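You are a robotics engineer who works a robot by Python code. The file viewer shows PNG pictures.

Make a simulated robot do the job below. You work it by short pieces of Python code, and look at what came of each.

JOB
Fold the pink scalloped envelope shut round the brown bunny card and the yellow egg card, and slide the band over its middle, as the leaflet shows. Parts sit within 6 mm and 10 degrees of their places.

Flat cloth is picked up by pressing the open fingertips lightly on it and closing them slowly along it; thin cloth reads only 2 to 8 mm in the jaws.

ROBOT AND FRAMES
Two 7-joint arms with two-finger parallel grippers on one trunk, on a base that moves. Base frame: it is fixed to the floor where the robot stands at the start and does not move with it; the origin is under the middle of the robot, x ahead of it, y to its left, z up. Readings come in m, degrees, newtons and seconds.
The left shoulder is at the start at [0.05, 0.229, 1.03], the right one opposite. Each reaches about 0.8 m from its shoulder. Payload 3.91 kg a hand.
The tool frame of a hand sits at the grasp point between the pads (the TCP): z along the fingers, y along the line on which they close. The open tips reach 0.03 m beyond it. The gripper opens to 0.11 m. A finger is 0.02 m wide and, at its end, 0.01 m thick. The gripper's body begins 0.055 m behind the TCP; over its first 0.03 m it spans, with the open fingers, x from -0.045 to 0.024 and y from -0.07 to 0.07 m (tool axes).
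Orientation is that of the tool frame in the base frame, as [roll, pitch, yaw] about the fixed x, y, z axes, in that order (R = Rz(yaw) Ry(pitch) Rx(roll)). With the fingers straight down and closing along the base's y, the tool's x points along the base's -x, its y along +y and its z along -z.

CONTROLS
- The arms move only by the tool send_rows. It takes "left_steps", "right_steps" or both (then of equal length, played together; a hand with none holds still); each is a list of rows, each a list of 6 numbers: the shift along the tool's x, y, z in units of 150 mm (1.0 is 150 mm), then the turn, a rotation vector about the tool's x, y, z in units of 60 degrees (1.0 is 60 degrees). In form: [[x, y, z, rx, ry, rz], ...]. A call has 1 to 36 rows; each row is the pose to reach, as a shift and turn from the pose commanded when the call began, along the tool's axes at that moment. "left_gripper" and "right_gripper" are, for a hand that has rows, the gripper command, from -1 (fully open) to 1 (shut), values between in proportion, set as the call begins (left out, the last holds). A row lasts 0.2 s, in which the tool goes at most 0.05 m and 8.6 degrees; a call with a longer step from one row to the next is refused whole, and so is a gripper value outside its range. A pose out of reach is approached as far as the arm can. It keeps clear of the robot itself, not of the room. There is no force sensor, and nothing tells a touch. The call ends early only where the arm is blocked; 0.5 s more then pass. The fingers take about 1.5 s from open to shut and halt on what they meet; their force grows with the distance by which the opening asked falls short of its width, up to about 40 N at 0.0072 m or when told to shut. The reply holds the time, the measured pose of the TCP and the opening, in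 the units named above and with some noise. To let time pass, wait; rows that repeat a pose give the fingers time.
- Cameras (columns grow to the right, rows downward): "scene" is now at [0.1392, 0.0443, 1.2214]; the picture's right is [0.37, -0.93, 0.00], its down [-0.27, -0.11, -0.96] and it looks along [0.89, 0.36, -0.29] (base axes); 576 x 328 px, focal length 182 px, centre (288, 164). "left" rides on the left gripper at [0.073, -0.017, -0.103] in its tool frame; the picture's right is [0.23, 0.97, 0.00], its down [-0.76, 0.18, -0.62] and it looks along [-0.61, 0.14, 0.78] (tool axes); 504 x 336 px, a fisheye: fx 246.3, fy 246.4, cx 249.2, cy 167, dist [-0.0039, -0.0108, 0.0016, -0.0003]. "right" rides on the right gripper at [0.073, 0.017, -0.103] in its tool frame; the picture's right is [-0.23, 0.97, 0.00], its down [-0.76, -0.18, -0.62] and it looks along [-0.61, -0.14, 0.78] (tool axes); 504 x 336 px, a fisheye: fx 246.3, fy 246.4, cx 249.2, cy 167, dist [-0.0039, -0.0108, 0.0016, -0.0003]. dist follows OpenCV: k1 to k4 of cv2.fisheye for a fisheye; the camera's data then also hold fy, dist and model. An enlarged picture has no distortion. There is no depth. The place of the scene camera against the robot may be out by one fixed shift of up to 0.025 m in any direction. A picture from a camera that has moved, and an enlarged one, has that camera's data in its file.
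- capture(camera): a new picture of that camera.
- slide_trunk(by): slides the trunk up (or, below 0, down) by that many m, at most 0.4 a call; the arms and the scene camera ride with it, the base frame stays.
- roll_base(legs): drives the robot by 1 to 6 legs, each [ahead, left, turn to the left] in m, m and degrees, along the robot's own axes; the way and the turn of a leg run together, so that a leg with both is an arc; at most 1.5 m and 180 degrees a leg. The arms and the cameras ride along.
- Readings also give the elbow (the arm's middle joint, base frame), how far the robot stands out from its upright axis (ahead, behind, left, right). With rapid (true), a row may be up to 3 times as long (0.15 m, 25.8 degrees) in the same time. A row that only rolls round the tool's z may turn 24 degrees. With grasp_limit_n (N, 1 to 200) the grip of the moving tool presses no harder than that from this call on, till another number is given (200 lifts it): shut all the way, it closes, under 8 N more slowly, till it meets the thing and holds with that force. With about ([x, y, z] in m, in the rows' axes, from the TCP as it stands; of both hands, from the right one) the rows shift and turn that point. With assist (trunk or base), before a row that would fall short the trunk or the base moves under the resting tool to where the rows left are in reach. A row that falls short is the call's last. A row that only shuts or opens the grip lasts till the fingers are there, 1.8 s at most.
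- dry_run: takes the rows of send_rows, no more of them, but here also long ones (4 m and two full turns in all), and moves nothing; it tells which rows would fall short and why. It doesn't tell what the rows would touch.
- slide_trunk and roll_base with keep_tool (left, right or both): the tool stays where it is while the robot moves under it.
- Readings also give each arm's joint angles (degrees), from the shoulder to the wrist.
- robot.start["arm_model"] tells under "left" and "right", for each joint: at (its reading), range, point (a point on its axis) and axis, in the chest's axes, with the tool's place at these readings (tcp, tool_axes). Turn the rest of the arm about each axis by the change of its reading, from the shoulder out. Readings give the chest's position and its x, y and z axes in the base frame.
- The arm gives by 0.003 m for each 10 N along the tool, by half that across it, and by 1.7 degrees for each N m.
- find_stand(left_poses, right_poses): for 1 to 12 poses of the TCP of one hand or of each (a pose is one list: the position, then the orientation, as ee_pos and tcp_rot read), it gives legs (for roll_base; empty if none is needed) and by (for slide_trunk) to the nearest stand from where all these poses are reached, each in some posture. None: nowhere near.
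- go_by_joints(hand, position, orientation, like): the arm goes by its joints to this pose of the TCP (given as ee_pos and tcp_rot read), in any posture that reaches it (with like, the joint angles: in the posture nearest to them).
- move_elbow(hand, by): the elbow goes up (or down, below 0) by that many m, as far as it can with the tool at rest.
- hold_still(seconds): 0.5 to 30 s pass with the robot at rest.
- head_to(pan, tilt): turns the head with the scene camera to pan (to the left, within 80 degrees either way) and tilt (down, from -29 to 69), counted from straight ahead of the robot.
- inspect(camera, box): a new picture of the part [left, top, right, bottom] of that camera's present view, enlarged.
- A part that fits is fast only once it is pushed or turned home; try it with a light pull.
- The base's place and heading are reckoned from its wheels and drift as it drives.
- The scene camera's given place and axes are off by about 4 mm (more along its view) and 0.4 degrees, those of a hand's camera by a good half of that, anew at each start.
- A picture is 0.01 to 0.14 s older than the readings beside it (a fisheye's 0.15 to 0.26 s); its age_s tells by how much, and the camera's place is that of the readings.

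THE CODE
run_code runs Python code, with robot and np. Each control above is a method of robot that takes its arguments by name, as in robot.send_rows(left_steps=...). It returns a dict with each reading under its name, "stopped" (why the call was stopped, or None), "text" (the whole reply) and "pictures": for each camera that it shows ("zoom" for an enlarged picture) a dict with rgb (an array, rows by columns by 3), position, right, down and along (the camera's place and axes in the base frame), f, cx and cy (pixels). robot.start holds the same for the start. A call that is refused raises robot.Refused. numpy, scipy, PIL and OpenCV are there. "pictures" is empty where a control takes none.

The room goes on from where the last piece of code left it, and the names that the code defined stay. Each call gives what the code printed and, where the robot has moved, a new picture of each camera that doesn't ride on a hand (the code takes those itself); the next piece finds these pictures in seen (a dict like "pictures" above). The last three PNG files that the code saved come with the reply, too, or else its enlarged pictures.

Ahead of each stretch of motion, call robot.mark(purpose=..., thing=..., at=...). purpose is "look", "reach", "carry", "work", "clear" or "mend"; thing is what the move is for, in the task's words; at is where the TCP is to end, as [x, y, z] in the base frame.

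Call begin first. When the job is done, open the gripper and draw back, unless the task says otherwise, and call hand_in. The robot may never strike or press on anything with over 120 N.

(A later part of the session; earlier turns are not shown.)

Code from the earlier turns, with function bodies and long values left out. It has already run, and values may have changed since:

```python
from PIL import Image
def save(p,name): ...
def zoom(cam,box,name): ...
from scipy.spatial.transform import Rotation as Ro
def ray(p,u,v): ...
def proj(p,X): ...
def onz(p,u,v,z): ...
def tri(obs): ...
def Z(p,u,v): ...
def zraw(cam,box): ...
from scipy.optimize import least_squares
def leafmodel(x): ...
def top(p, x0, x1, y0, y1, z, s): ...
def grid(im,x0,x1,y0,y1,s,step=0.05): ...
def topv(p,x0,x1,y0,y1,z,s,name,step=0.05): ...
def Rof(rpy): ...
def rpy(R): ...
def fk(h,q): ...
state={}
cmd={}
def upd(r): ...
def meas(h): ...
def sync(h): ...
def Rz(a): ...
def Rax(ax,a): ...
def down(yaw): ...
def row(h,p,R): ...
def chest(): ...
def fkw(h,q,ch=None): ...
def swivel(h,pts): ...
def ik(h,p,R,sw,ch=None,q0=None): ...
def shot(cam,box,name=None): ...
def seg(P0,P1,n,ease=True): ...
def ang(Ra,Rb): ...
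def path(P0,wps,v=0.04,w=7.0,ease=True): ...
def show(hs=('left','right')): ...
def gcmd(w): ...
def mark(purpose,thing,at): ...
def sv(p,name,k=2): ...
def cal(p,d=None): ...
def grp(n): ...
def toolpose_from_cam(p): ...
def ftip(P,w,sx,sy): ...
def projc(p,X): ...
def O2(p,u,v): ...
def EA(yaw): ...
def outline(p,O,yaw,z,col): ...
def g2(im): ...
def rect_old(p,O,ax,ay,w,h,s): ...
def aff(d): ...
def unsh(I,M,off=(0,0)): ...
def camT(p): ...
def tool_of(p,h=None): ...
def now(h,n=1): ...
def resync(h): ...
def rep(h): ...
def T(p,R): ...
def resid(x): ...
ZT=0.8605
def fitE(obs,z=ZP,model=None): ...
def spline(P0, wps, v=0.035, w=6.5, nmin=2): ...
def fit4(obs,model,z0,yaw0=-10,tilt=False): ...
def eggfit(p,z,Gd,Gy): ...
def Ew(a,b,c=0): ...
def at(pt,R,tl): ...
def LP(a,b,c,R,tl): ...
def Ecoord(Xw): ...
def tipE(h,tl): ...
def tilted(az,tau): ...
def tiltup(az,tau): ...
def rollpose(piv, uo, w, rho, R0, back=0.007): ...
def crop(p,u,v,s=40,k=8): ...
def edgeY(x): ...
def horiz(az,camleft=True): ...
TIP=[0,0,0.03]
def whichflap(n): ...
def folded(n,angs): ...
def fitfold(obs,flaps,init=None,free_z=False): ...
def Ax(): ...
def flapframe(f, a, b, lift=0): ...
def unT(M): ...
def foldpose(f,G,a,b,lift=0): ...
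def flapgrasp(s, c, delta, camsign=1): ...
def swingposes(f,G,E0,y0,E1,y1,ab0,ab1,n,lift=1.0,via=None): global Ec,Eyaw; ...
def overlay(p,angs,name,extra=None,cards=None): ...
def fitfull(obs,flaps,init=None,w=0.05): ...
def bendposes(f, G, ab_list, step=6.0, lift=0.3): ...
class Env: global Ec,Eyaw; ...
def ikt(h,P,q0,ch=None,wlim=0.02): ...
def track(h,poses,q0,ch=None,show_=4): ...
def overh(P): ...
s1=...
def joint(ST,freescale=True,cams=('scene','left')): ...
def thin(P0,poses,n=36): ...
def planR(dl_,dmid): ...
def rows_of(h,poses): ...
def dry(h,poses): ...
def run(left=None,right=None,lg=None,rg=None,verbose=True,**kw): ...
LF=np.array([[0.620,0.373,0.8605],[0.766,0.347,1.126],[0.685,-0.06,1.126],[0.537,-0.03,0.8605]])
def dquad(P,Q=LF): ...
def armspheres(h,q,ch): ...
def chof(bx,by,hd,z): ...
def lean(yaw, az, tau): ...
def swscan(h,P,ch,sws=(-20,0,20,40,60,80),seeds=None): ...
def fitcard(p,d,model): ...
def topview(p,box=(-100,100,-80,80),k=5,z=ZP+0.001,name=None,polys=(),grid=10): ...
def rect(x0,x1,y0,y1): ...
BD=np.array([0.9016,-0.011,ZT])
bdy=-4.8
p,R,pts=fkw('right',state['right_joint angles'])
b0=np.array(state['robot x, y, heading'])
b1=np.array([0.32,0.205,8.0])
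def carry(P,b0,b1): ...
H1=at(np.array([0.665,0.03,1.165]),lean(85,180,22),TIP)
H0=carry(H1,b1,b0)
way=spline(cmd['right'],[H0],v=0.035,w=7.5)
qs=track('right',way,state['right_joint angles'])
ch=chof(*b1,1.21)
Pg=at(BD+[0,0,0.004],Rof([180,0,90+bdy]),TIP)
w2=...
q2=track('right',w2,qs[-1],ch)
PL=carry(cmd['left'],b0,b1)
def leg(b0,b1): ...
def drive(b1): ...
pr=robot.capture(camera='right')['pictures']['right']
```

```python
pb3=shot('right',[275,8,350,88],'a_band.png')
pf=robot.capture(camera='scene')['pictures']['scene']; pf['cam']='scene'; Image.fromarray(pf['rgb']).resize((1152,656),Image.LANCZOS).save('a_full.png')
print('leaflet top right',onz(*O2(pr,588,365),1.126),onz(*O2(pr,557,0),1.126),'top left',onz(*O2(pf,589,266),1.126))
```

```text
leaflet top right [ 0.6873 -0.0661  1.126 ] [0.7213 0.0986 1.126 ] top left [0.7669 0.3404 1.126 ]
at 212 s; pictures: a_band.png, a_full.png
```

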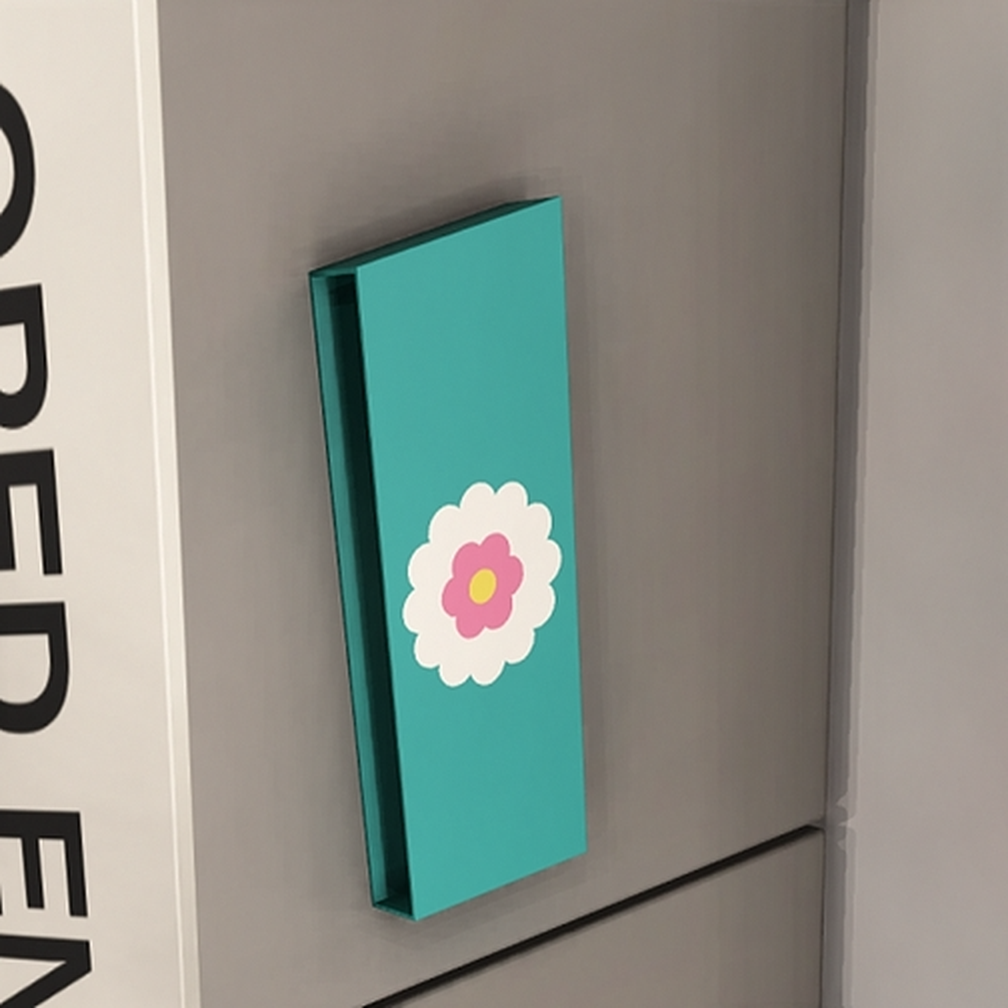

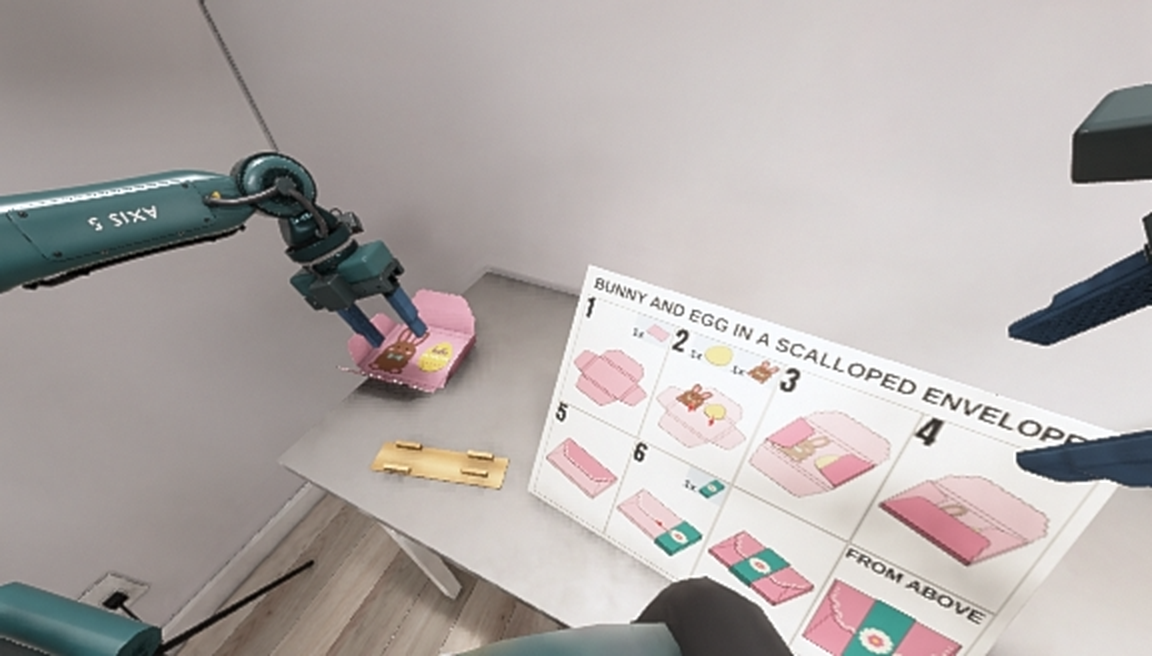

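```python
def fitband(obs,x0,dims=None,z0=ZT):
    # obs: (pic,{(sw,sl,top):uv}); band frame: w across (yaw direction), l along
    def Wp(t,keys):
        D=t[3:6] if dims is None else dims
        return np.array([[k[0]*D[0]/2,k[1]*D[1]/2,k[2]*D[2]] for k in keys])/1000@Rz(t[2]).T+[t[0],t[1],z0]
    f=lambda t:np.concatenate([(projc(p,Wp(t,list(d)))*2-0.5-np.array(list(d.values()),float)).ravel() for p,d in obs])
    s=least_squares(f,list(x0)+([46,124,17] if dims is None else []),x_scale=[1e-3,1e-3,1]+([1]*3 if dims is None else []))
    print(np.round(s.x,4),'rms %.2f'%np.sqrt(np.mean(s.fun**2))); return s.x
tb=fitband([(pb3,{(-1,1,1):(357,266),(1,1,1):(560,196),(1,-1,1):(585,851),(-1,-1,1):(415,920),(-1,1,0):(309,272),(-1,-1,0):(372,907),(0,0,1):(482,586)})],[0.9,-0.01,-5])
BD=np.r_[tb[:2],ZT]; bdy=tb[2]
H1=cmd['right']; Pg=at(BD+[0,0,0.003],Rof([180,0,90+bdy]),TIP); hov=(Pg[0]+[0,0,0.045],Pg[1])
w2=spline(H1,[at(np.array([0.78,0.005,1.165]),lean(85,180,18),TIP),at(np.array([0.878,-0.012,1.05]),lean(85,180,8),TIP),hov],v=0.038)
print(len(w2),dry('right',w2+[Pg]))
q2=track('right',w2+[Pg],state['right_joint angles'])
for q,P in list(zip(q2,w2+[Pg]))[::2]+[(q2[-1],Pg)]:
    S=armspheres('right',q,None); hp_=[P[0]+P[1]@np.array([x,y,z]) for x,y,z in [(0,.05,.03),(0,-.05,.03),(0,.07,-.055),(0,-.07,-.055)]]
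    print(np.round(q),round(float((dquad(S[:,:3])-S[:,3]).min()),3),round(float(dquad(hp_).min()),3),round(swivel('right',fkw('right',q)[2])))
```

```text
[  0.9031  -0.0291  -5.0486  45.7576 126.406   17.3174] rms 0.43
13 every row is in reach
max err 0.0 at 4/14 margins [ 37.  64.  35.   8.  81.  21. 121.] end [  88.   41. -112.   68.  -83.   68.  -51.]
[133.  63. -97. 136. -75.  94.  -5.] 0.118 0.064 6
[ 129.   62. -101.  125.  -79.   93.  -16.] 0.107 0.023 4
[ 125.   58. -103.  110.  -81.   91.  -27.] 0.119 0.059 5
[ 116.   53. -107.   97.  -83.   85.  -36.] 0.118 0.086 9
[ 107.   49. -109.   87.  -83.   79.  -42.] 0.106 0.115 12
[  99.   45. -111.   78.  -82.   75.  -47.] 0.081 0.158 15
[  93.   42. -111.   72.  -82.   72.  -50.] 0.06 0.187 17
[  88.   41. -112.   68.  -83.   68.  -51.] 0.044 0.209 19
at 212 s; pictures: scene
```

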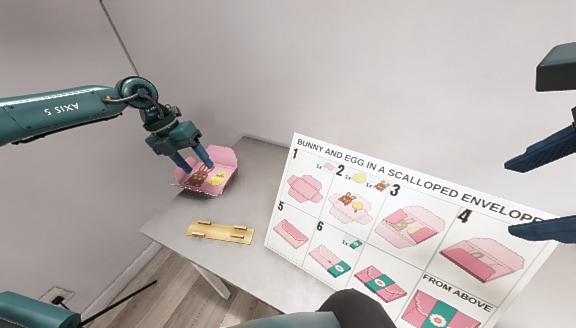

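```python
hov=(Pg[0]+[0,0,0.035],Pg[1])
w2=spline(H1,[at(np.array([0.725,0.018,1.185]),lean(85,180,20),TIP),at(np.array([0.80,0.0,1.165]),lean(85,180,16),TIP),at(np.array([0.882,-0.022,1.05]),lean(85,180,7),TIP),hov],v=0.034)
d=dry('right',w2+[Pg]); print(len(w2),d)
if d.startswith('every'):
    mark('reach','band',Pg[0])
    run(right=w2+[hov],rg=0.068)
    S=armspheres('right',np.array(state['right_joint angles']),None); print('clear',(dquad(S[:,:3])-S[:,3]).min())
    pb4=shot('right',[120,0,400,240],'a_band.png'); rep('right')
```

```text
16 every row is in reach
t 215.4 chest [0.317, 0.2097, 1.2136]
right p [ 0.9015 -0.0278  0.9279] err mm [-1.6  1.3 -0.6] rpy [-179.6, 0.0, 85.0] rerr [0.04 0.4  0.05] w 0.0685 q [90.1, 42.3, -109.1, 71.4, -83.4, 72.3, -50.1] el [0.6565, -0.1776, 1.2081]
clear 0.05584273815685326
right cam-pose [ 0.9026 -0.0285  0.9259] err mm [-0.5  0.6 -2.6] rerr [0.06 0.29 0.04]
at 216 s; pictures: scene, a_band.png
```

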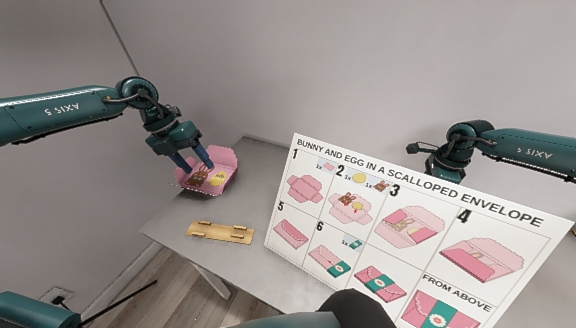

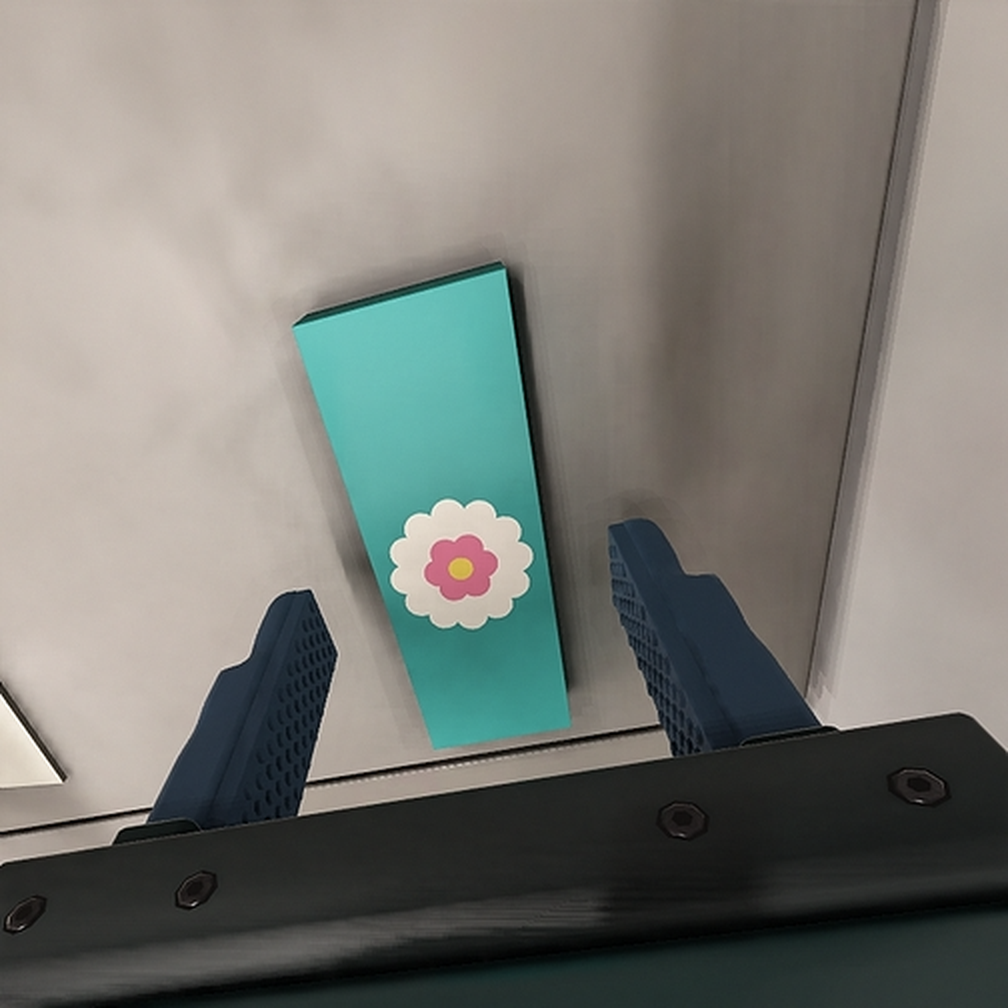

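```python
ob3=(pb3,{(-1,1,1):(357,266),(1,1,1):(560,196),(1,-1,1):(585,851),(-1,-1,1):(415,920),(-1,1,0):(309,272),(-1,-1,0):(372,907),(0,0,1):(482,586)})
ob4=(pb4,{(-1,1,1):(293,325),(1,1,1):(506,267),(1,-1,1):(570,727),(-1,-1,1):(434,749),(-1,1,0):(305,315),(1,1,0):(501,262),(0,0,1):(461,569)})
tb=fitband([ob4],[0.9,-0.03,-5]); tb2=fitband([ob3,ob4],[0.9,-0.03,-5])
BD=np.r_[tb[:2],ZT]; bdy=tb[2]
Pg=at(BD+[0.0008,-0.0008,0.0045],Rof([180,0,90+bdy]),TIP)
run(right=path(cmd['right'],[Pg],v=0.014),rg=0.060,verbose=False)
run(right=[Pg],rg=0.036,grasp_limit_n=6)
pb5=shot('right',[120,0,400,240],'a_band.png'); rep('right')
```

```text
[  0.9016  -0.0313  -5.0829  46.0144 127.3727  13.9463] rms 0.42
[  0.9024  -0.0292  -5.0873  45.1066 125.0772  18.3401] rms 2.81
t 219.2 chest [0.3163, 0.2104, 1.2124]
right p [ 0.8994 -0.0324  0.8971] err mm [-3.  -0.3  2.1] rpy [179.2, 0.3, 84.9] rerr [-0.37 -0.77 -0.02] w 0.036 q [86.9, 42.2, -109.7, 70.7, -85.6, 68.3, -49.8] el [0.6581, -0.1763, 1.1941]
right cam-pose [ 0.9015 -0.0325  0.8933] err mm [-0.9 -0.4 -1.7] rerr [-0.28 -0.2  -0.05]
at 219 s; pictures: scene, a_band.png
```

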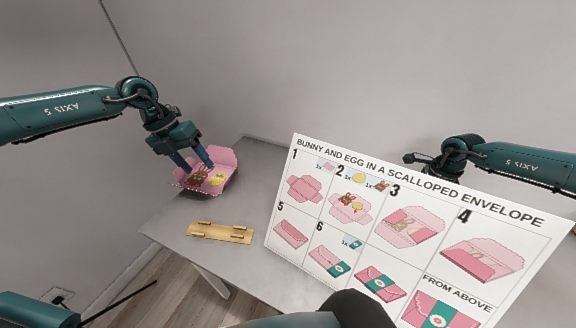

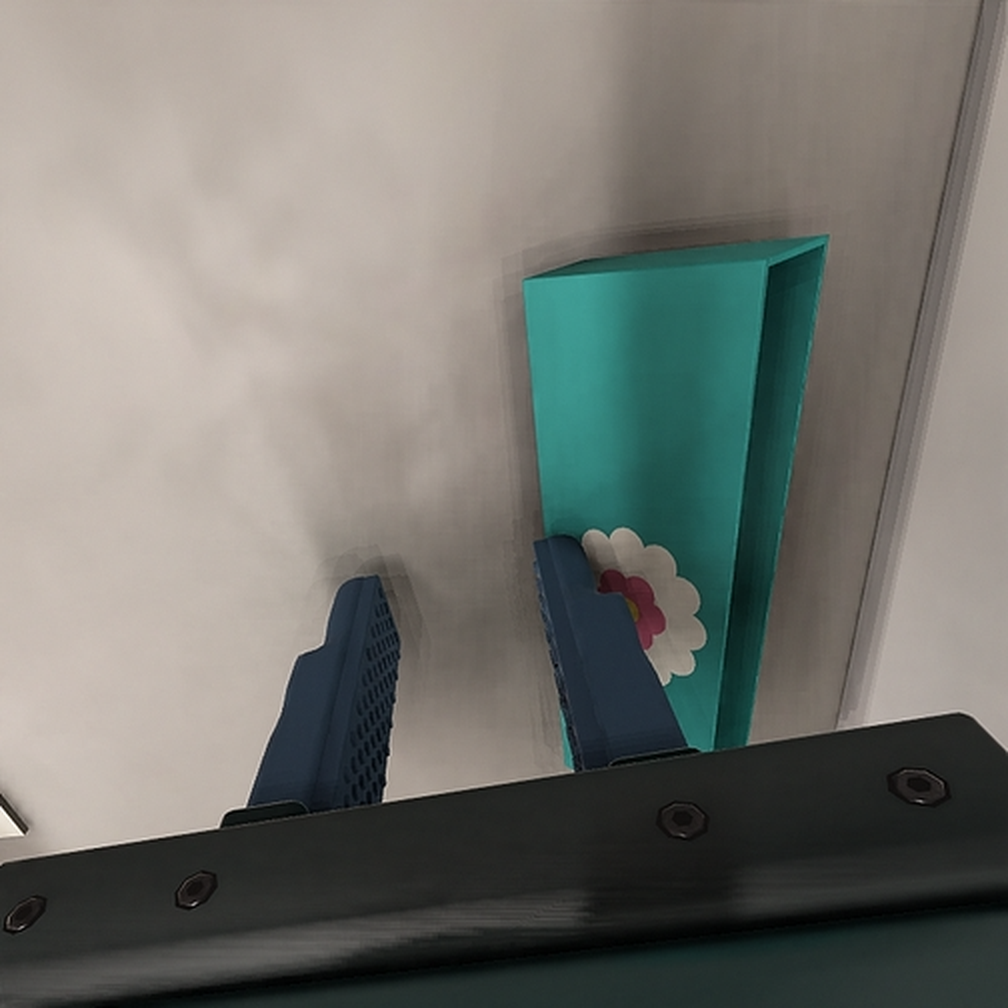

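```python
import time; time.sleep(0.5)
pb6=shot('right',[220,20,420,220],'a_band.png')
pr=robot.capture(camera='right')['pictures']['right']; pr['cam']='right'; Image.fromarray(pr['rgb']).resize((1008,672),Image.LANCZOS).save('a_right.png')
pl=robot.capture(camera='left')['pictures']['left']; pl['cam']='left'; Image.fromarray(pl['rgb']).resize((1008,672),Image.LANCZOS).save('a_left.png')
print(projc(pl,np.array([[0.93,-0.03,0.87]])))
```

```text
[[468.9831 117.0339]]
at 219 s; pictures: a_band.png, a_right.png, a_left.png
```

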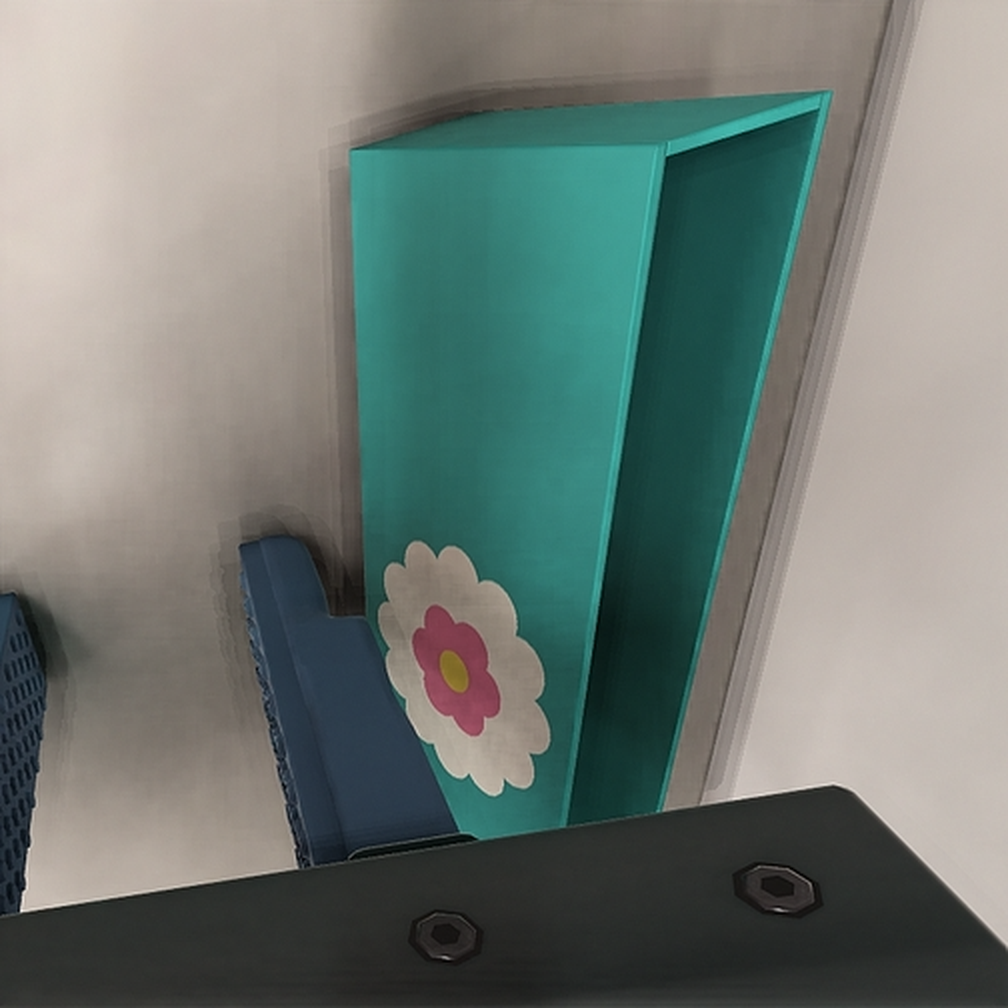

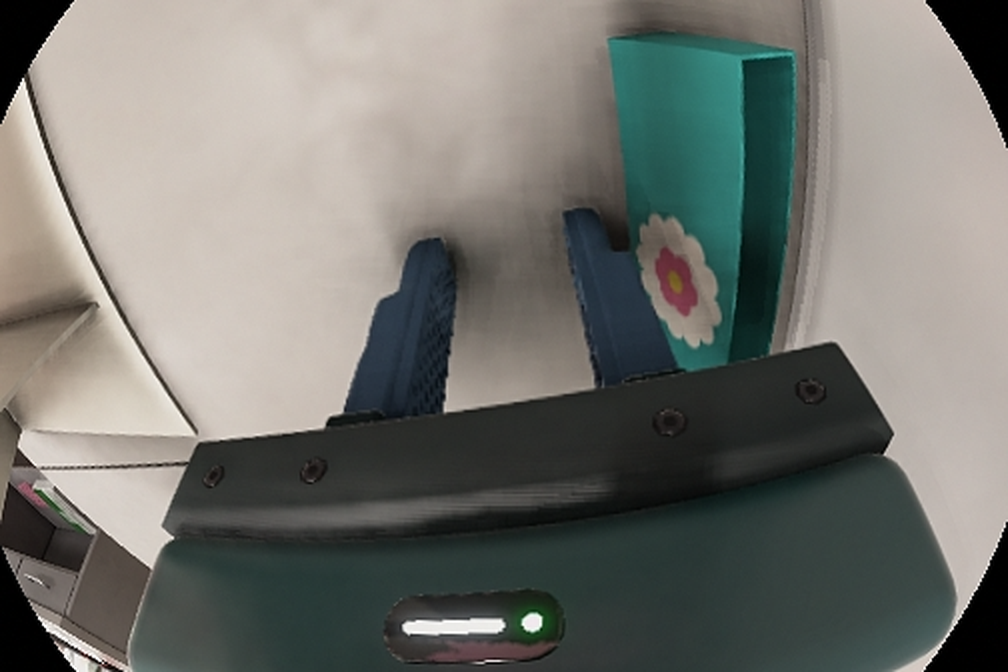

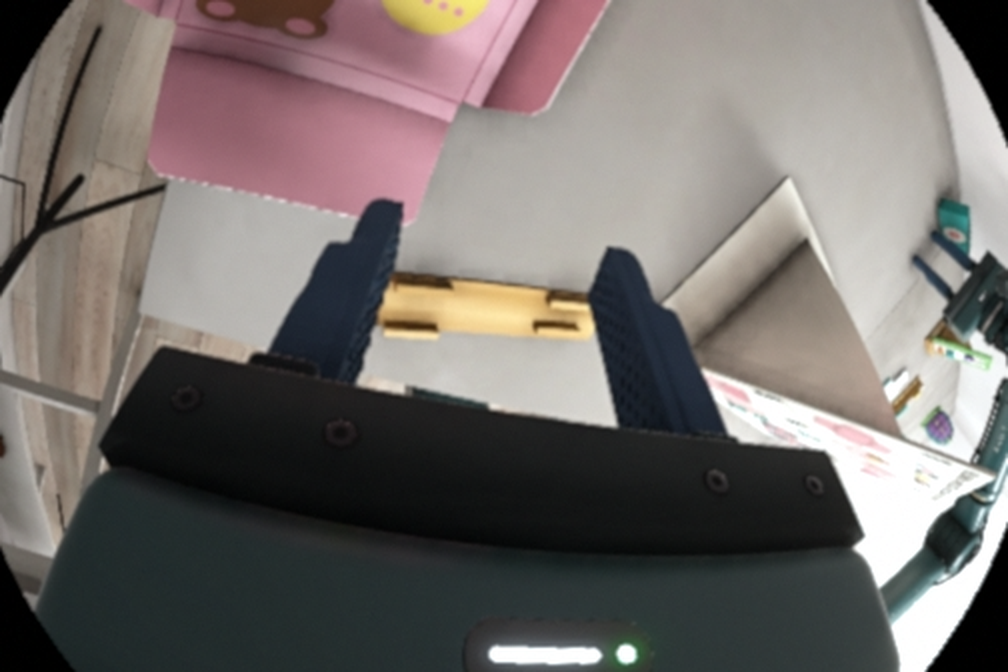

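```python
def fitstand(obs,x0,dims=None):
    # standing band: keys (st,sl,top): st=-1 flower face, along yaw direction
    def Wp(t,keys):
        D=t[3:6] if dims is None else dims
        return np.array([[k[0]*D[0]/2,k[1]*D[1]/2,k[2]*D[2]] for k in keys])/1000@Rz(t[2]).T+[t[0],t[1],ZT]
    f=lambda t:np.concatenate([(projc(p,Wp(t,list(d)))*2-0.5-np.array(list(d.values()),float)).ravel() for p,d in obs])
    s=least_squares(f,list(x0)+([17,126,46] if dims is None else []),x_scale=[1e-3,1e-3,1]+([1]*3 if dims is None else []))
    print(np.round(s.x,4),'rms %.2f'%np.sqrt(np.mean(s.fun**2))); return s.x
ob6=(pb6,{(-1,1,0):(352,150),(-1,1,1):(657,143),(1,1,1):(831,92),(1,1,0):(468,113),(-1,0,0.5):(454,671)})
ts=fitstand([ob6],[0.95,-0.03,-5]); ts=fitstand([ob6],[0.95,-0.03,-5],dims=[17.3,125,46])
pb7=shot('left',[452,88,502,138],'a_band.png')
BS=np.r_[ts[:2],ZT]; bsy=ts[2]
Pg=at(BS+[0,0,0.022],Rof([180,0,90+bsy]),TIP)
P0=cmd['right']; w3=spline(P0,[(P0[0]+[-0.002,0,0.04],P0[1]),(P0[0]+[0.008,0,0.062],P0[1]),(Pg[0]+[0,0,0.04],Pg[1])],v=0.025)
print(dry('right',w3+[Pg])); q2=track('right',w3+[Pg],state['right_joint angles'])
for q in q2[[0,-2,-1]]:
    S=armspheres('right',q,None); print(np.round(q),round(float((dquad(S[:,:3])-S[:,3]).min()),3),round(swivel('right',fkw('right',q)[2])))
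```

```text
[  0.9507  -0.035   -5.0905  10.5404 121.919   72.0512] rms 20.54
[ 0.9571 -0.0407 -7.6157] rms 51.23
every row is in reach
max err 0.0 at 5/7 margins [ 78.  55.  38.  45.  80.  38. 111.] end [  85.   32. -106.   47.  -80.   74.  -61.]
[  88.   42. -109.   71.  -84.   70.  -50.] 0.05 16
[  89.   34. -106.   50.  -80.   77.  -60.] 0.051 14
[  85.   32. -106.   47.  -80.   74.  -61.] 0.031 15
at 219 s; pictures: scene, a_band.png
```

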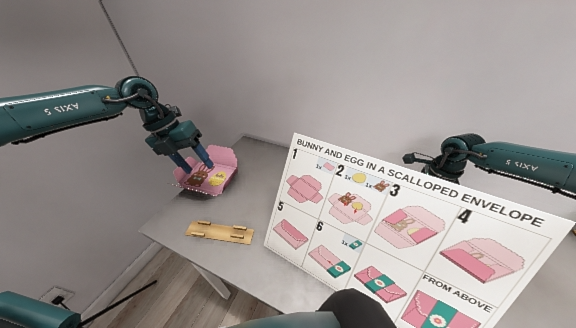

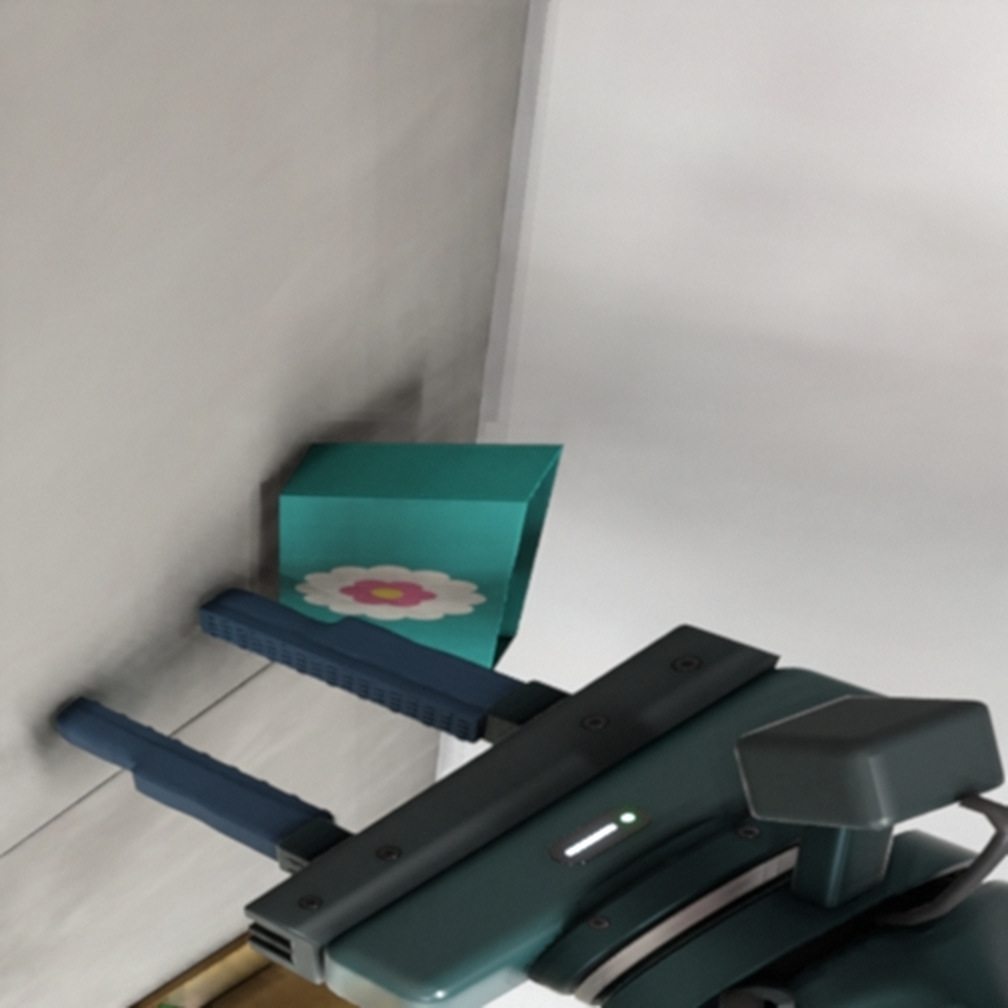

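```python
mark('mend','band (it slipped from the grip)',cmd['right'][0])
r=robot.hold_still(seconds=0.8); upd(r); print(state['t']); show(['right'])
pb6=shot('right',[220,20,420,220],'a_band.png'); pb7=shot('left',[452,88,502,138],'a_band2.png')
```

```text
220.3
right p [ 0.9007 -0.0327  0.8942] err mm [-1.7 -0.6 -0.8] rpy [179.9, 0.1, 85.0] rerr [-0.11 -0.09  0.08] w 0.036 q [86.4, 41.6, -109.4, 69.5, -84.8, 68.6, -50.7] el [0.6573, -0.1735, 1.1918]
at 220 s; pictures: scene, a_band.png, a_band2.png
```

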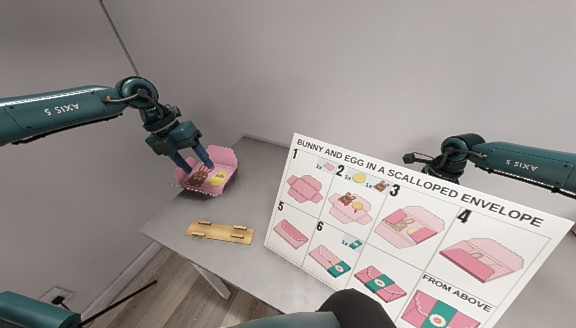

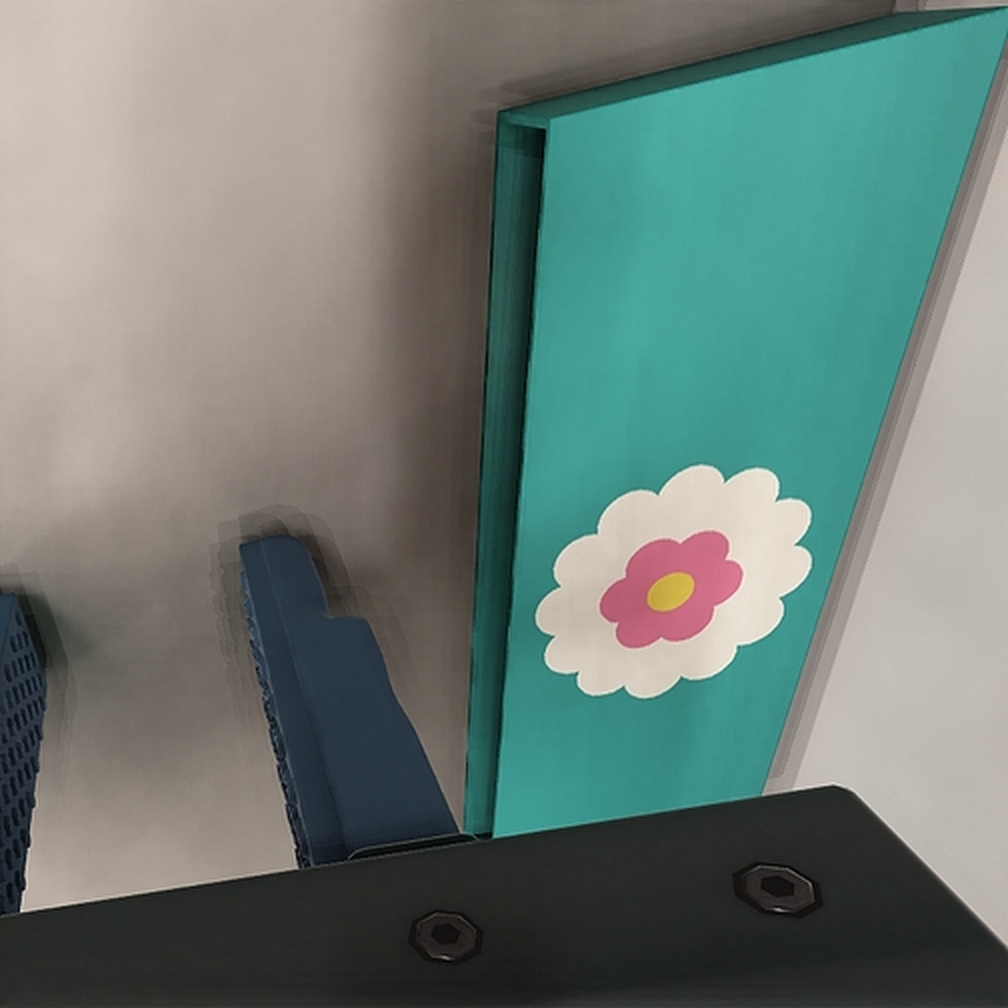

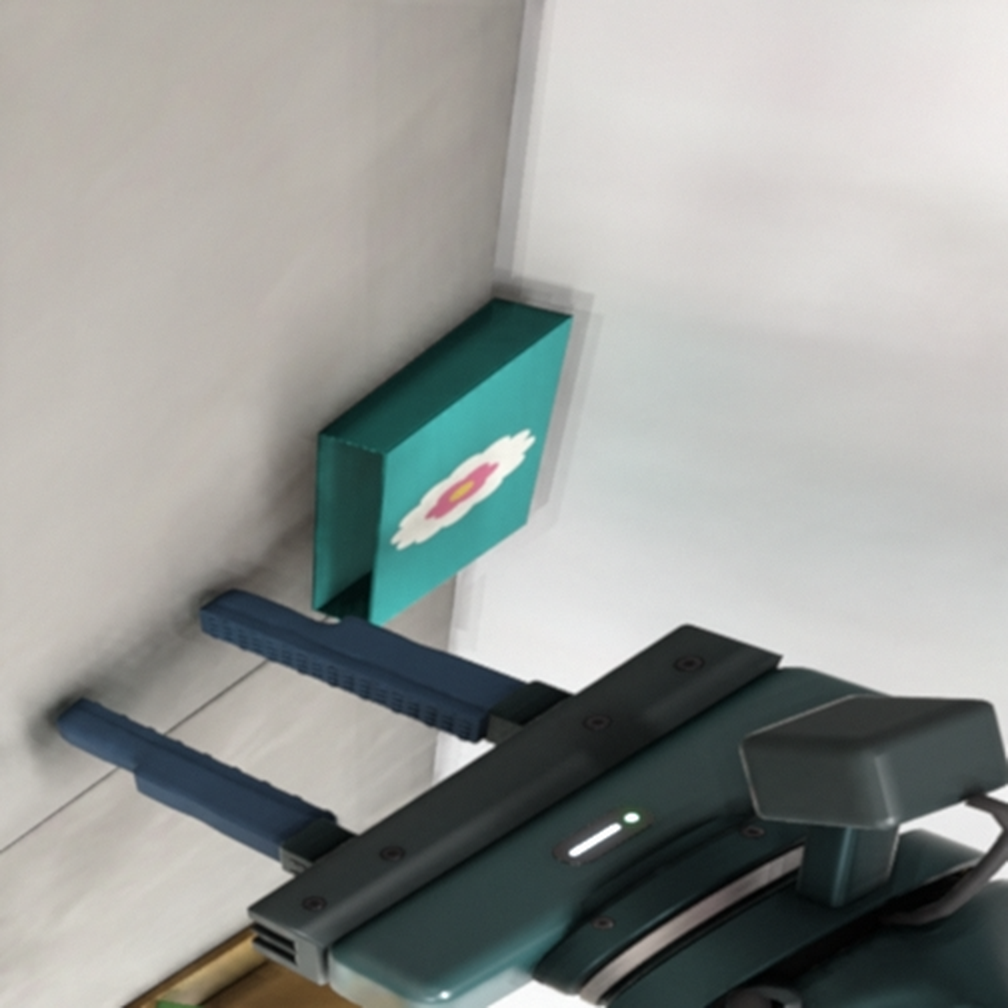

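```python
pb8=shot('right',[290,0,430,190],'a_band.png')
pr=robot.capture(camera='right')['pictures']['right']; pr['cam']='right'; Image.fromarray(pr['rgb']).resize((1008,672),Image.LANCZOS).save('a_right.png')
ob6=(pb6,{(-1,1,0):(497,112),(-1,1,1):(549,119),(1,1,0):(925,12),(0,0,1):(670,592)})
ob7=(pb7,{(-1,1,0):(318,434),(-1,1,1):(384,453),(1,1,0):(495,298),(1,1,1):(573,317),(1,-1,1):(527,525),(-1,-1,0):(313,609),(0,0,1):(461,490)})
tb=fitband([ob6],[0.98,-0.03,-5],dims=[46,125,17.3]); tb7=fitband([ob7],[0.98,-0.03,-5],dims=[46,125,17.3])
for uv in [(527,5),(495,290),(447,660),(437,770)]: print('edge (left cam)',np.round(onz(*O2(pb7,*uv),ZT),4))
```

```text
[ 0.9829 -0.0441 -6.4321] rms 7.61
[ 0.9784 -0.0371 -6.1889] rms 1.42
edge (left cam) [1.0188 0.1488 0.8605]
edge (left cam) [1.0082 0.0264 0.8605]
edge (left cam) [ 0.983  -0.2384  0.8605]
edge (left cam) [ 0.9727 -0.3662  0.8605]
at 220 s; pictures: a_band.png, a_right.png
```

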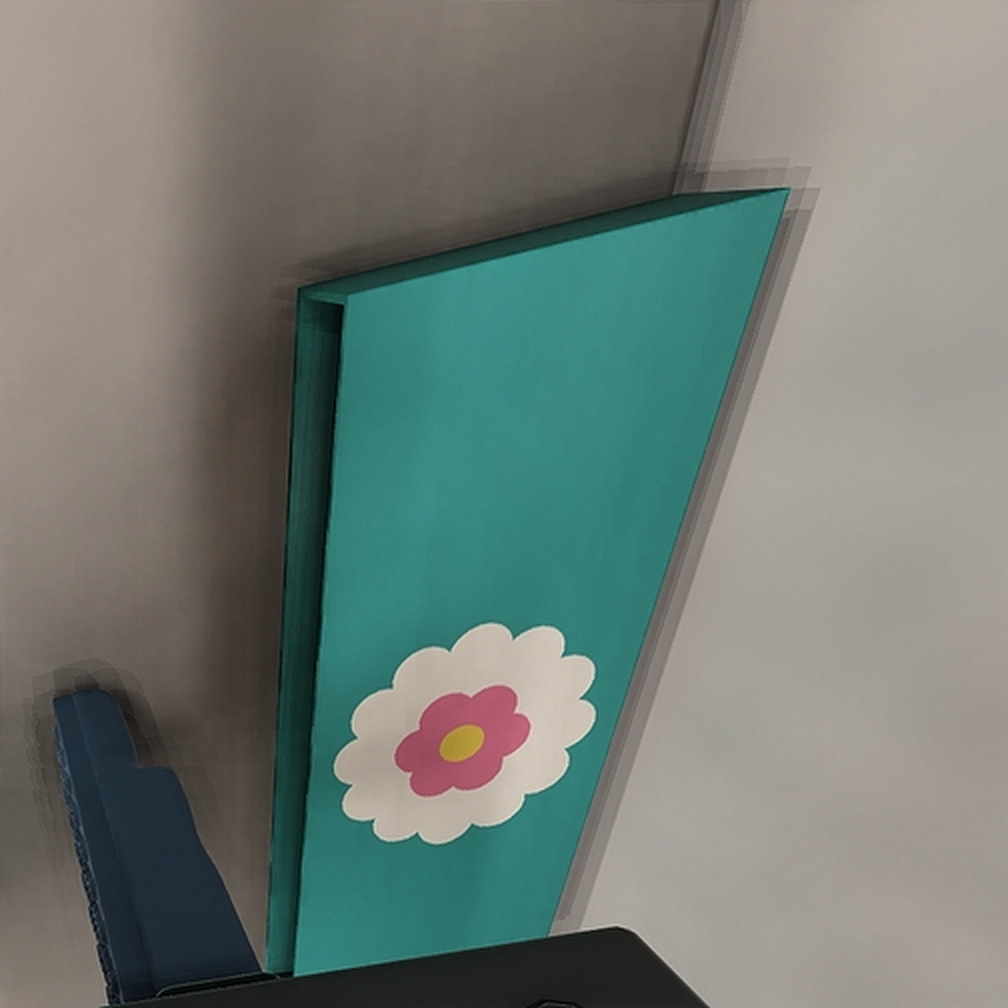

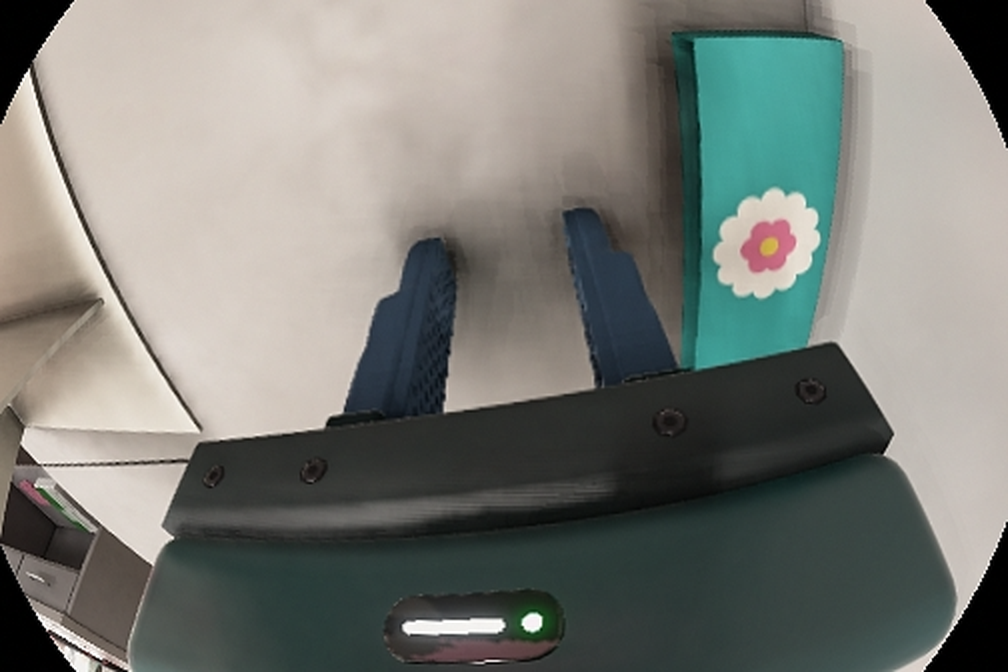

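```python
def fitband6(obs,x0,dims,freez=True):
    def Wp(t,keys): return np.array([[k[0]*dims[0]/2,k[1]*dims[1]/2,k[2]*dims[2]] for k in keys])/1000@(Rz(t[2])@Ro.from_rotvec(np.radians([t[4],t[5],0])).as_matrix()).T+[t[0],t[1],ZT+t[3]/1000]
    f=lambda t:np.concatenate([(projc(p,Wp(t,list(d)))*2-0.5-np.array(list(d.values()),float)).ravel() for p,d in obs])
    s=least_squares(f,list(x0)+[0]*(6-len(x0)),x_scale=[1e-3,1e-3,1,1,1,1]); print(np.round(s.x,4),'rms %.2f'%np.sqrt(np.mean(s.fun**2))); return s.x,(lambda keys:Wp(s.x,keys))
ob8=(pb8,{(-1,1,0):(299,289),(-1,1,1):(347,296),(1,1,0):(677,195),(1,1,1):(790,188),(0,0,1):(462,743)})
for D in ([46,125,17.3],[46,124,16.5],[45,124,17]):
    print(D); fitband6([ob6,ob8],[0.98,-0.04,-6],D); fitband6([ob4],[0.9,-0.03,-5],D); fitband6([ob3],[0.9,-0.03,-5],D); fitband6([ob7],[0.98,-0.04,-6],D)
for uv in [(716,3),(675,190)]: print('edge (right cam)',np.round(onz(*O2(pb8,*uv),ZT),4))
pw=shot('scene',[60,130,260,320],'a_wall.png')
```

```text
[46, 125, 17.3]
[ 0.9827 -0.0441 -6.3392  0.4393 -0.2379 -1.8223] rms 4.83
[ 0.9017 -0.0301 -5.0743 -1.1951 -0.367   0.7819] rms 0.95
[ 0.9008 -0.0281 -5.4459  3.3037 -0.583   1.0732] rms 0.58
[ 0.9817 -0.0473 -6.4061 -3.44   -0.1571 -0.5945] rms 0.79
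[46, 124, 16.5]
[ 0.9819 -0.0434 -6.4398  2.1585 -0.1934 -0.665 ] rms 4.73
[ 0.9019 -0.0297 -5.0331  0.3736 -0.6954  0.5106] rms 1.16
[ 0.8986 -0.027  -5.4905  7.1589 -0.6135  1.5709] rms 0.51
[ 0.98   -0.042  -6.4495 -1.2192 -0.2116 -0.356 ] rms 1.12
[45, 124, 17]
[ 0.9821 -0.0433 -6.1573  2.1998 -0.1613 -2.3019] rms 4.79
[ 0.9019 -0.0293 -5.128   1.0525  0.1463  0.9463] rms 0.80
[ 0.8981 -0.0267 -5.1783  7.9079 -0.2108  0.3341] rms 0.33
[ 0.9776 -0.0335 -6.1276  1.2681  0.0668 -0.6622] rms 0.81
edge (right cam) [1.0124 0.0327 0.8605]
edge (right cam) [1.0114 0.0163 0.8605]
at 220 s; pictures: a_wall.png
```

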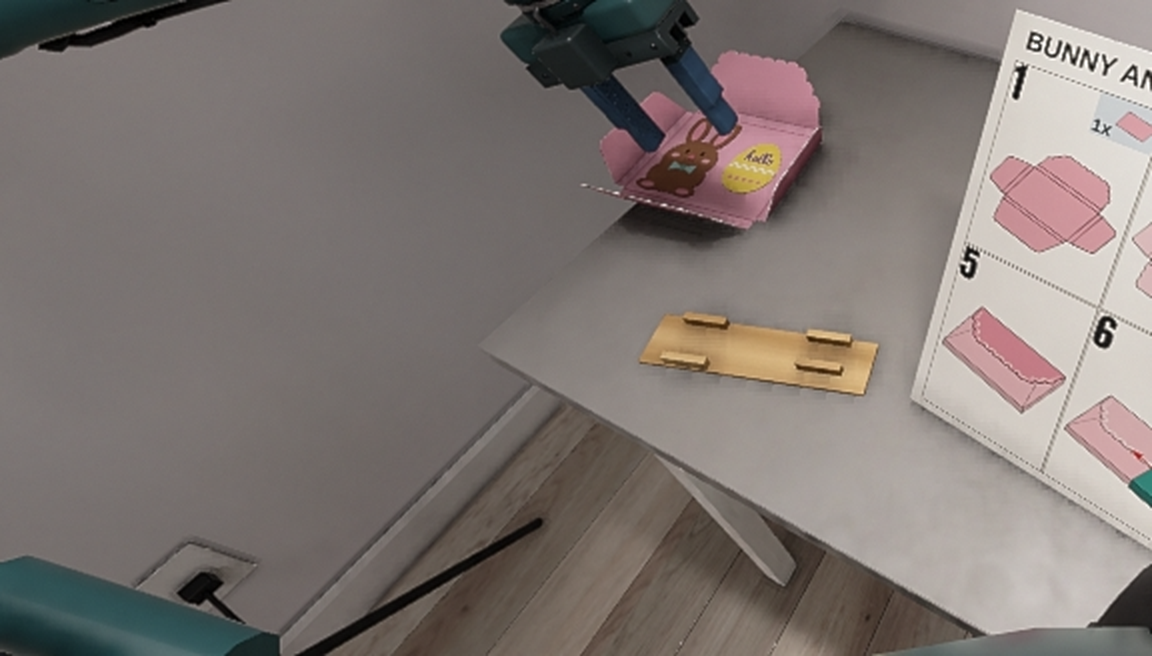

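```python
ob6=(pb6,{(-1,1,0):(497,112),(-1,1,1):(549,119),(0,0,1):(670,592)})
for D in ([46,125,17.3],[45,124,17],[45,124,17.5]):
    t6,Wb=fitband6([ob8,ob6],[0.98,-0.04,-6],D)
print(Wb([(1,1,0),(1,-1,0),(-1,0,1)]))
p_=s1[0] if isinstance(s1,tuple) else None
for uv in [(180,490),(283,506)]: print('floor junction',np.round(onz(*O2(p_,*uv),0),3))
o_,d_=ray(*O2(p_,145,427)); c0=onz(*O2(p_,180,490),0)
for zz in (0.06,0.08,0.10): print(zz,np.round(onz(*O2(p_,145,427),zz),3),np.round(onz(*O2(p_,310,455),zz),3))
for uv in [(850,22),(990,60)]: print('table back edge',np.round(onz(*O2(pw,*uv),ZT),4))
print('front-left corner',onz(*O2(pw,481,348),ZT))
```

```text
[ 0.982  -0.044  -6.3922  0.6426 -0.2629  0.284 ] rms 0.97
[ 0.9814 -0.0431 -6.1798  2.3626 -0.1181 -0.1428] rms 0.77
[ 0.9816 -0.0432 -6.1957  1.7096 -0.1891 -0.6572] rms 0.58
[[ 1.0107  0.016   0.8623]
 [ 0.9973 -0.1073  0.8627]
 [ 0.9591 -0.0407  0.8795]]
floor junction [1.1   1.258 0.   ]
floor junction [1.094 1.139 0.   ]
0.06 [1.137 1.294 0.06 ] [1.123 1.105 0.06 ]
0.08 [1.126 1.282 0.08 ] [1.112 1.095 0.08 ]
0.1 [1.115 1.269 0.1  ] [1.102 1.085 0.1  ]
table back edge [1.0686 0.6635 0.8605]
table back edge [1.0487 0.4543 0.8605]
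front-left corner [0.5508 0.7189 0.8605]
at 220 s; pictures: none, as the robot has not moved
```

```python
BD=np.array([0.9818,-0.0435,ZT]); bdy=-6.25; BW,BL_,BH=45.4,124.5,17.3
def Bw(u,l,z): return BD+Rz(bdy)@np.array([u-BW/2,l,z])/1000
def pinchpose(phi,w,l=0,u1=6.0,z1=10.6,back=0.0):
    R=lean(90+bdy,180+bdy,90-phi); n=R[:,1]*np.sign(R[2,1])   # up-pointing closing axis
    tip=Bw(u1,l,z1)+n*w/2-R[:,2]*back
    return at(tip,R,TIP)
for phi in (36,40):
  for l in (0,-25):
    P=pinchpose(phi,0.02,l)
    low=min((P[0]+P[1]@np.array([0,y,-0.055]))[2] for y in(-0.07,0.07))-ZT
    print(phi,l,'body above table %.3f'%low,[(s,int(m),round(float(c),3),np.round(q).astype(int).tolist()) for s,m,c,q in swscan('right',P,None,sws=(-40,-20,0,20),seeds=[[80,50,-100,80,-70,60,-50]])])
```

```text
36 0 body above table 0.012 []
36 -25 body above table 0.012 []
40 0 body above table 0.019 [(-20, 0, 0.035, [42, 48, -57, 92, -164, 56, -25]), (0, 3, 0.036, [60, 53, -84, 92, -161, 52, -10]), (20, 5, 0.028, [83, 50, -116, 92, -159, 47, 8])]
40 -25 body above table 0.019 [(-20, 0, 0.047, [36, 50, -50, 92, -163, 54, -30]), (0, 3, 0.05, [58, 56, -81, 92, -160, 49, -13]), (20, 4, 0.042, [82, 54, -115, 92, -160, 44, 6])]
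at 220 s; pictures: none, as the robot has not moved
```

```python
phi=41; lB=-15
Pin=pinchpose(phi,0.014,lB,u1=6.0,z1=10.8); Ppre=pinchpose(phi,0.014,lB,u1=6.0,z1=10.8,back=0.018)
P0=cmd['right']; mid=at(Bw(-30,lB+5,32),lean(90+bdy,180+bdy,22),TIP)
w3=spline(P0,[mid,Ppre],v=0.025,w=6)
Pl_=pinchpose(phi,0.014,lB,u1=15.5,z1=29.5)
print(len(w3),dry('right',w3+[Pin,Pl_])); q2=track('right',w3+[Pin,Pl_],state['right_joint angles'])
for q in q2:
    S=armspheres('right',q,None); print(np.round(q),round(float((dquad(S[:,:3])-S[:,3]).min()),3),round(swivel('right',fkw('right',q)[2])))
```

```text
10 every row is in reach
max err 0.0 at 9/12 margins [ 80.  66.  36.  47.   6.  48. 124.] end [  81.   54. -109.   92. -154.   46.   -1.]
[  88.   43. -110.   73.  -88.   67.  -48.] 0.049 17
[  89.   46. -110.   77.  -92.   64.  -45.] 0.053 16
[  90.   48. -111.   81.  -97.   61.  -40.] 0.052 16
[  90.   50. -111.   85. -104.   58.  -35.] 0.048 16
[  90.   52. -111.   89. -113.   54.  -29.] 0.043 16
[  88.   53. -111.   92. -123.   52.  -22.] 0.039 16
[  86.   55. -111.   94. -133.   50.  -15.] 0.034 16
[  84.   55. -110.   96. -142.   49.   -8.] 0.031 15
[  81.   56. -109.   96. -151.   49.   -3.] 0.031 15
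[  79.   56. -109.   97. -158.   49.    2.] 0.033 15
[  78.   53. -109.   92. -158.   46.    2.] 0.039 16
[  81.   54. -109.   92. -154.   46.   -1.] 0.037 15
at 220 s; pictures: scene
```

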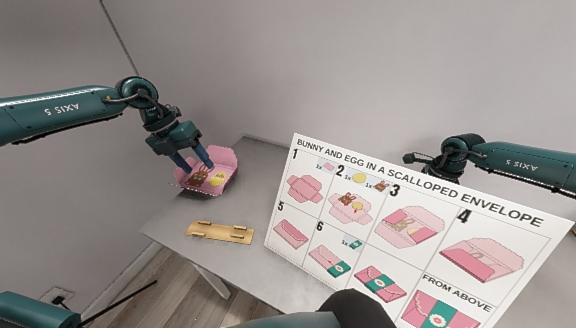

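```python
LF0=LF.copy(); LF+= [0.002,-0.006,0]
lB=-26
Pin=pinchpose(phi,0.014,lB,u1=6.0,z1=10.8); Ppre=pinchpose(phi,0.014,lB,u1=6.0,z1=10.8,back=0.016)
mid=at(Bw(-30,-12,30),lean(90+bdy,180+bdy,22),TIP)
w3=spline(P0,[mid,Ppre],v=0.025,w=6)
d=dry('right',w3+[Pin]); print(d)
if d.startswith('every'):
    mark('mend','band (pinch its top wall, away from the wall)',Pin[0])
    run(right=w3+[Ppre],rg=0.014)
    S=armspheres('right',np.array(state['right_joint angles']),None); print('clear',(dquad(S[:,:3])-S[:,3]).min())
    pb9=shot('right',[150,10,370,200],'a_band.png'); pb10=shot('left',[456,92,500,136],'a_band2.png'); rep('right')
```

```text
every row is in reach
t 222.6 chest [0.3159, 0.2096, 1.2078]
right p [ 0.9319 -0.0647  0.9057] err mm [-0.5 -0.5 -1.1] rpy [131.3, 0.1, 83.9] rerr [-0.07  0.31  0.15] w 0.0138 q [85.5, 56.1, -116.9, 96.6, -156.8, 46.1, 4.4] el [0.6074, -0.2347, 1.1814]
clear 0.032064264931279306
right cam-pose [ 0.9334 -0.0668  0.9066] err mm [ 1.  -2.5 -0.2] rerr [0.01 0.21 0.14]
at 223 s; pictures: scene, a_band.png, a_band2.png
```

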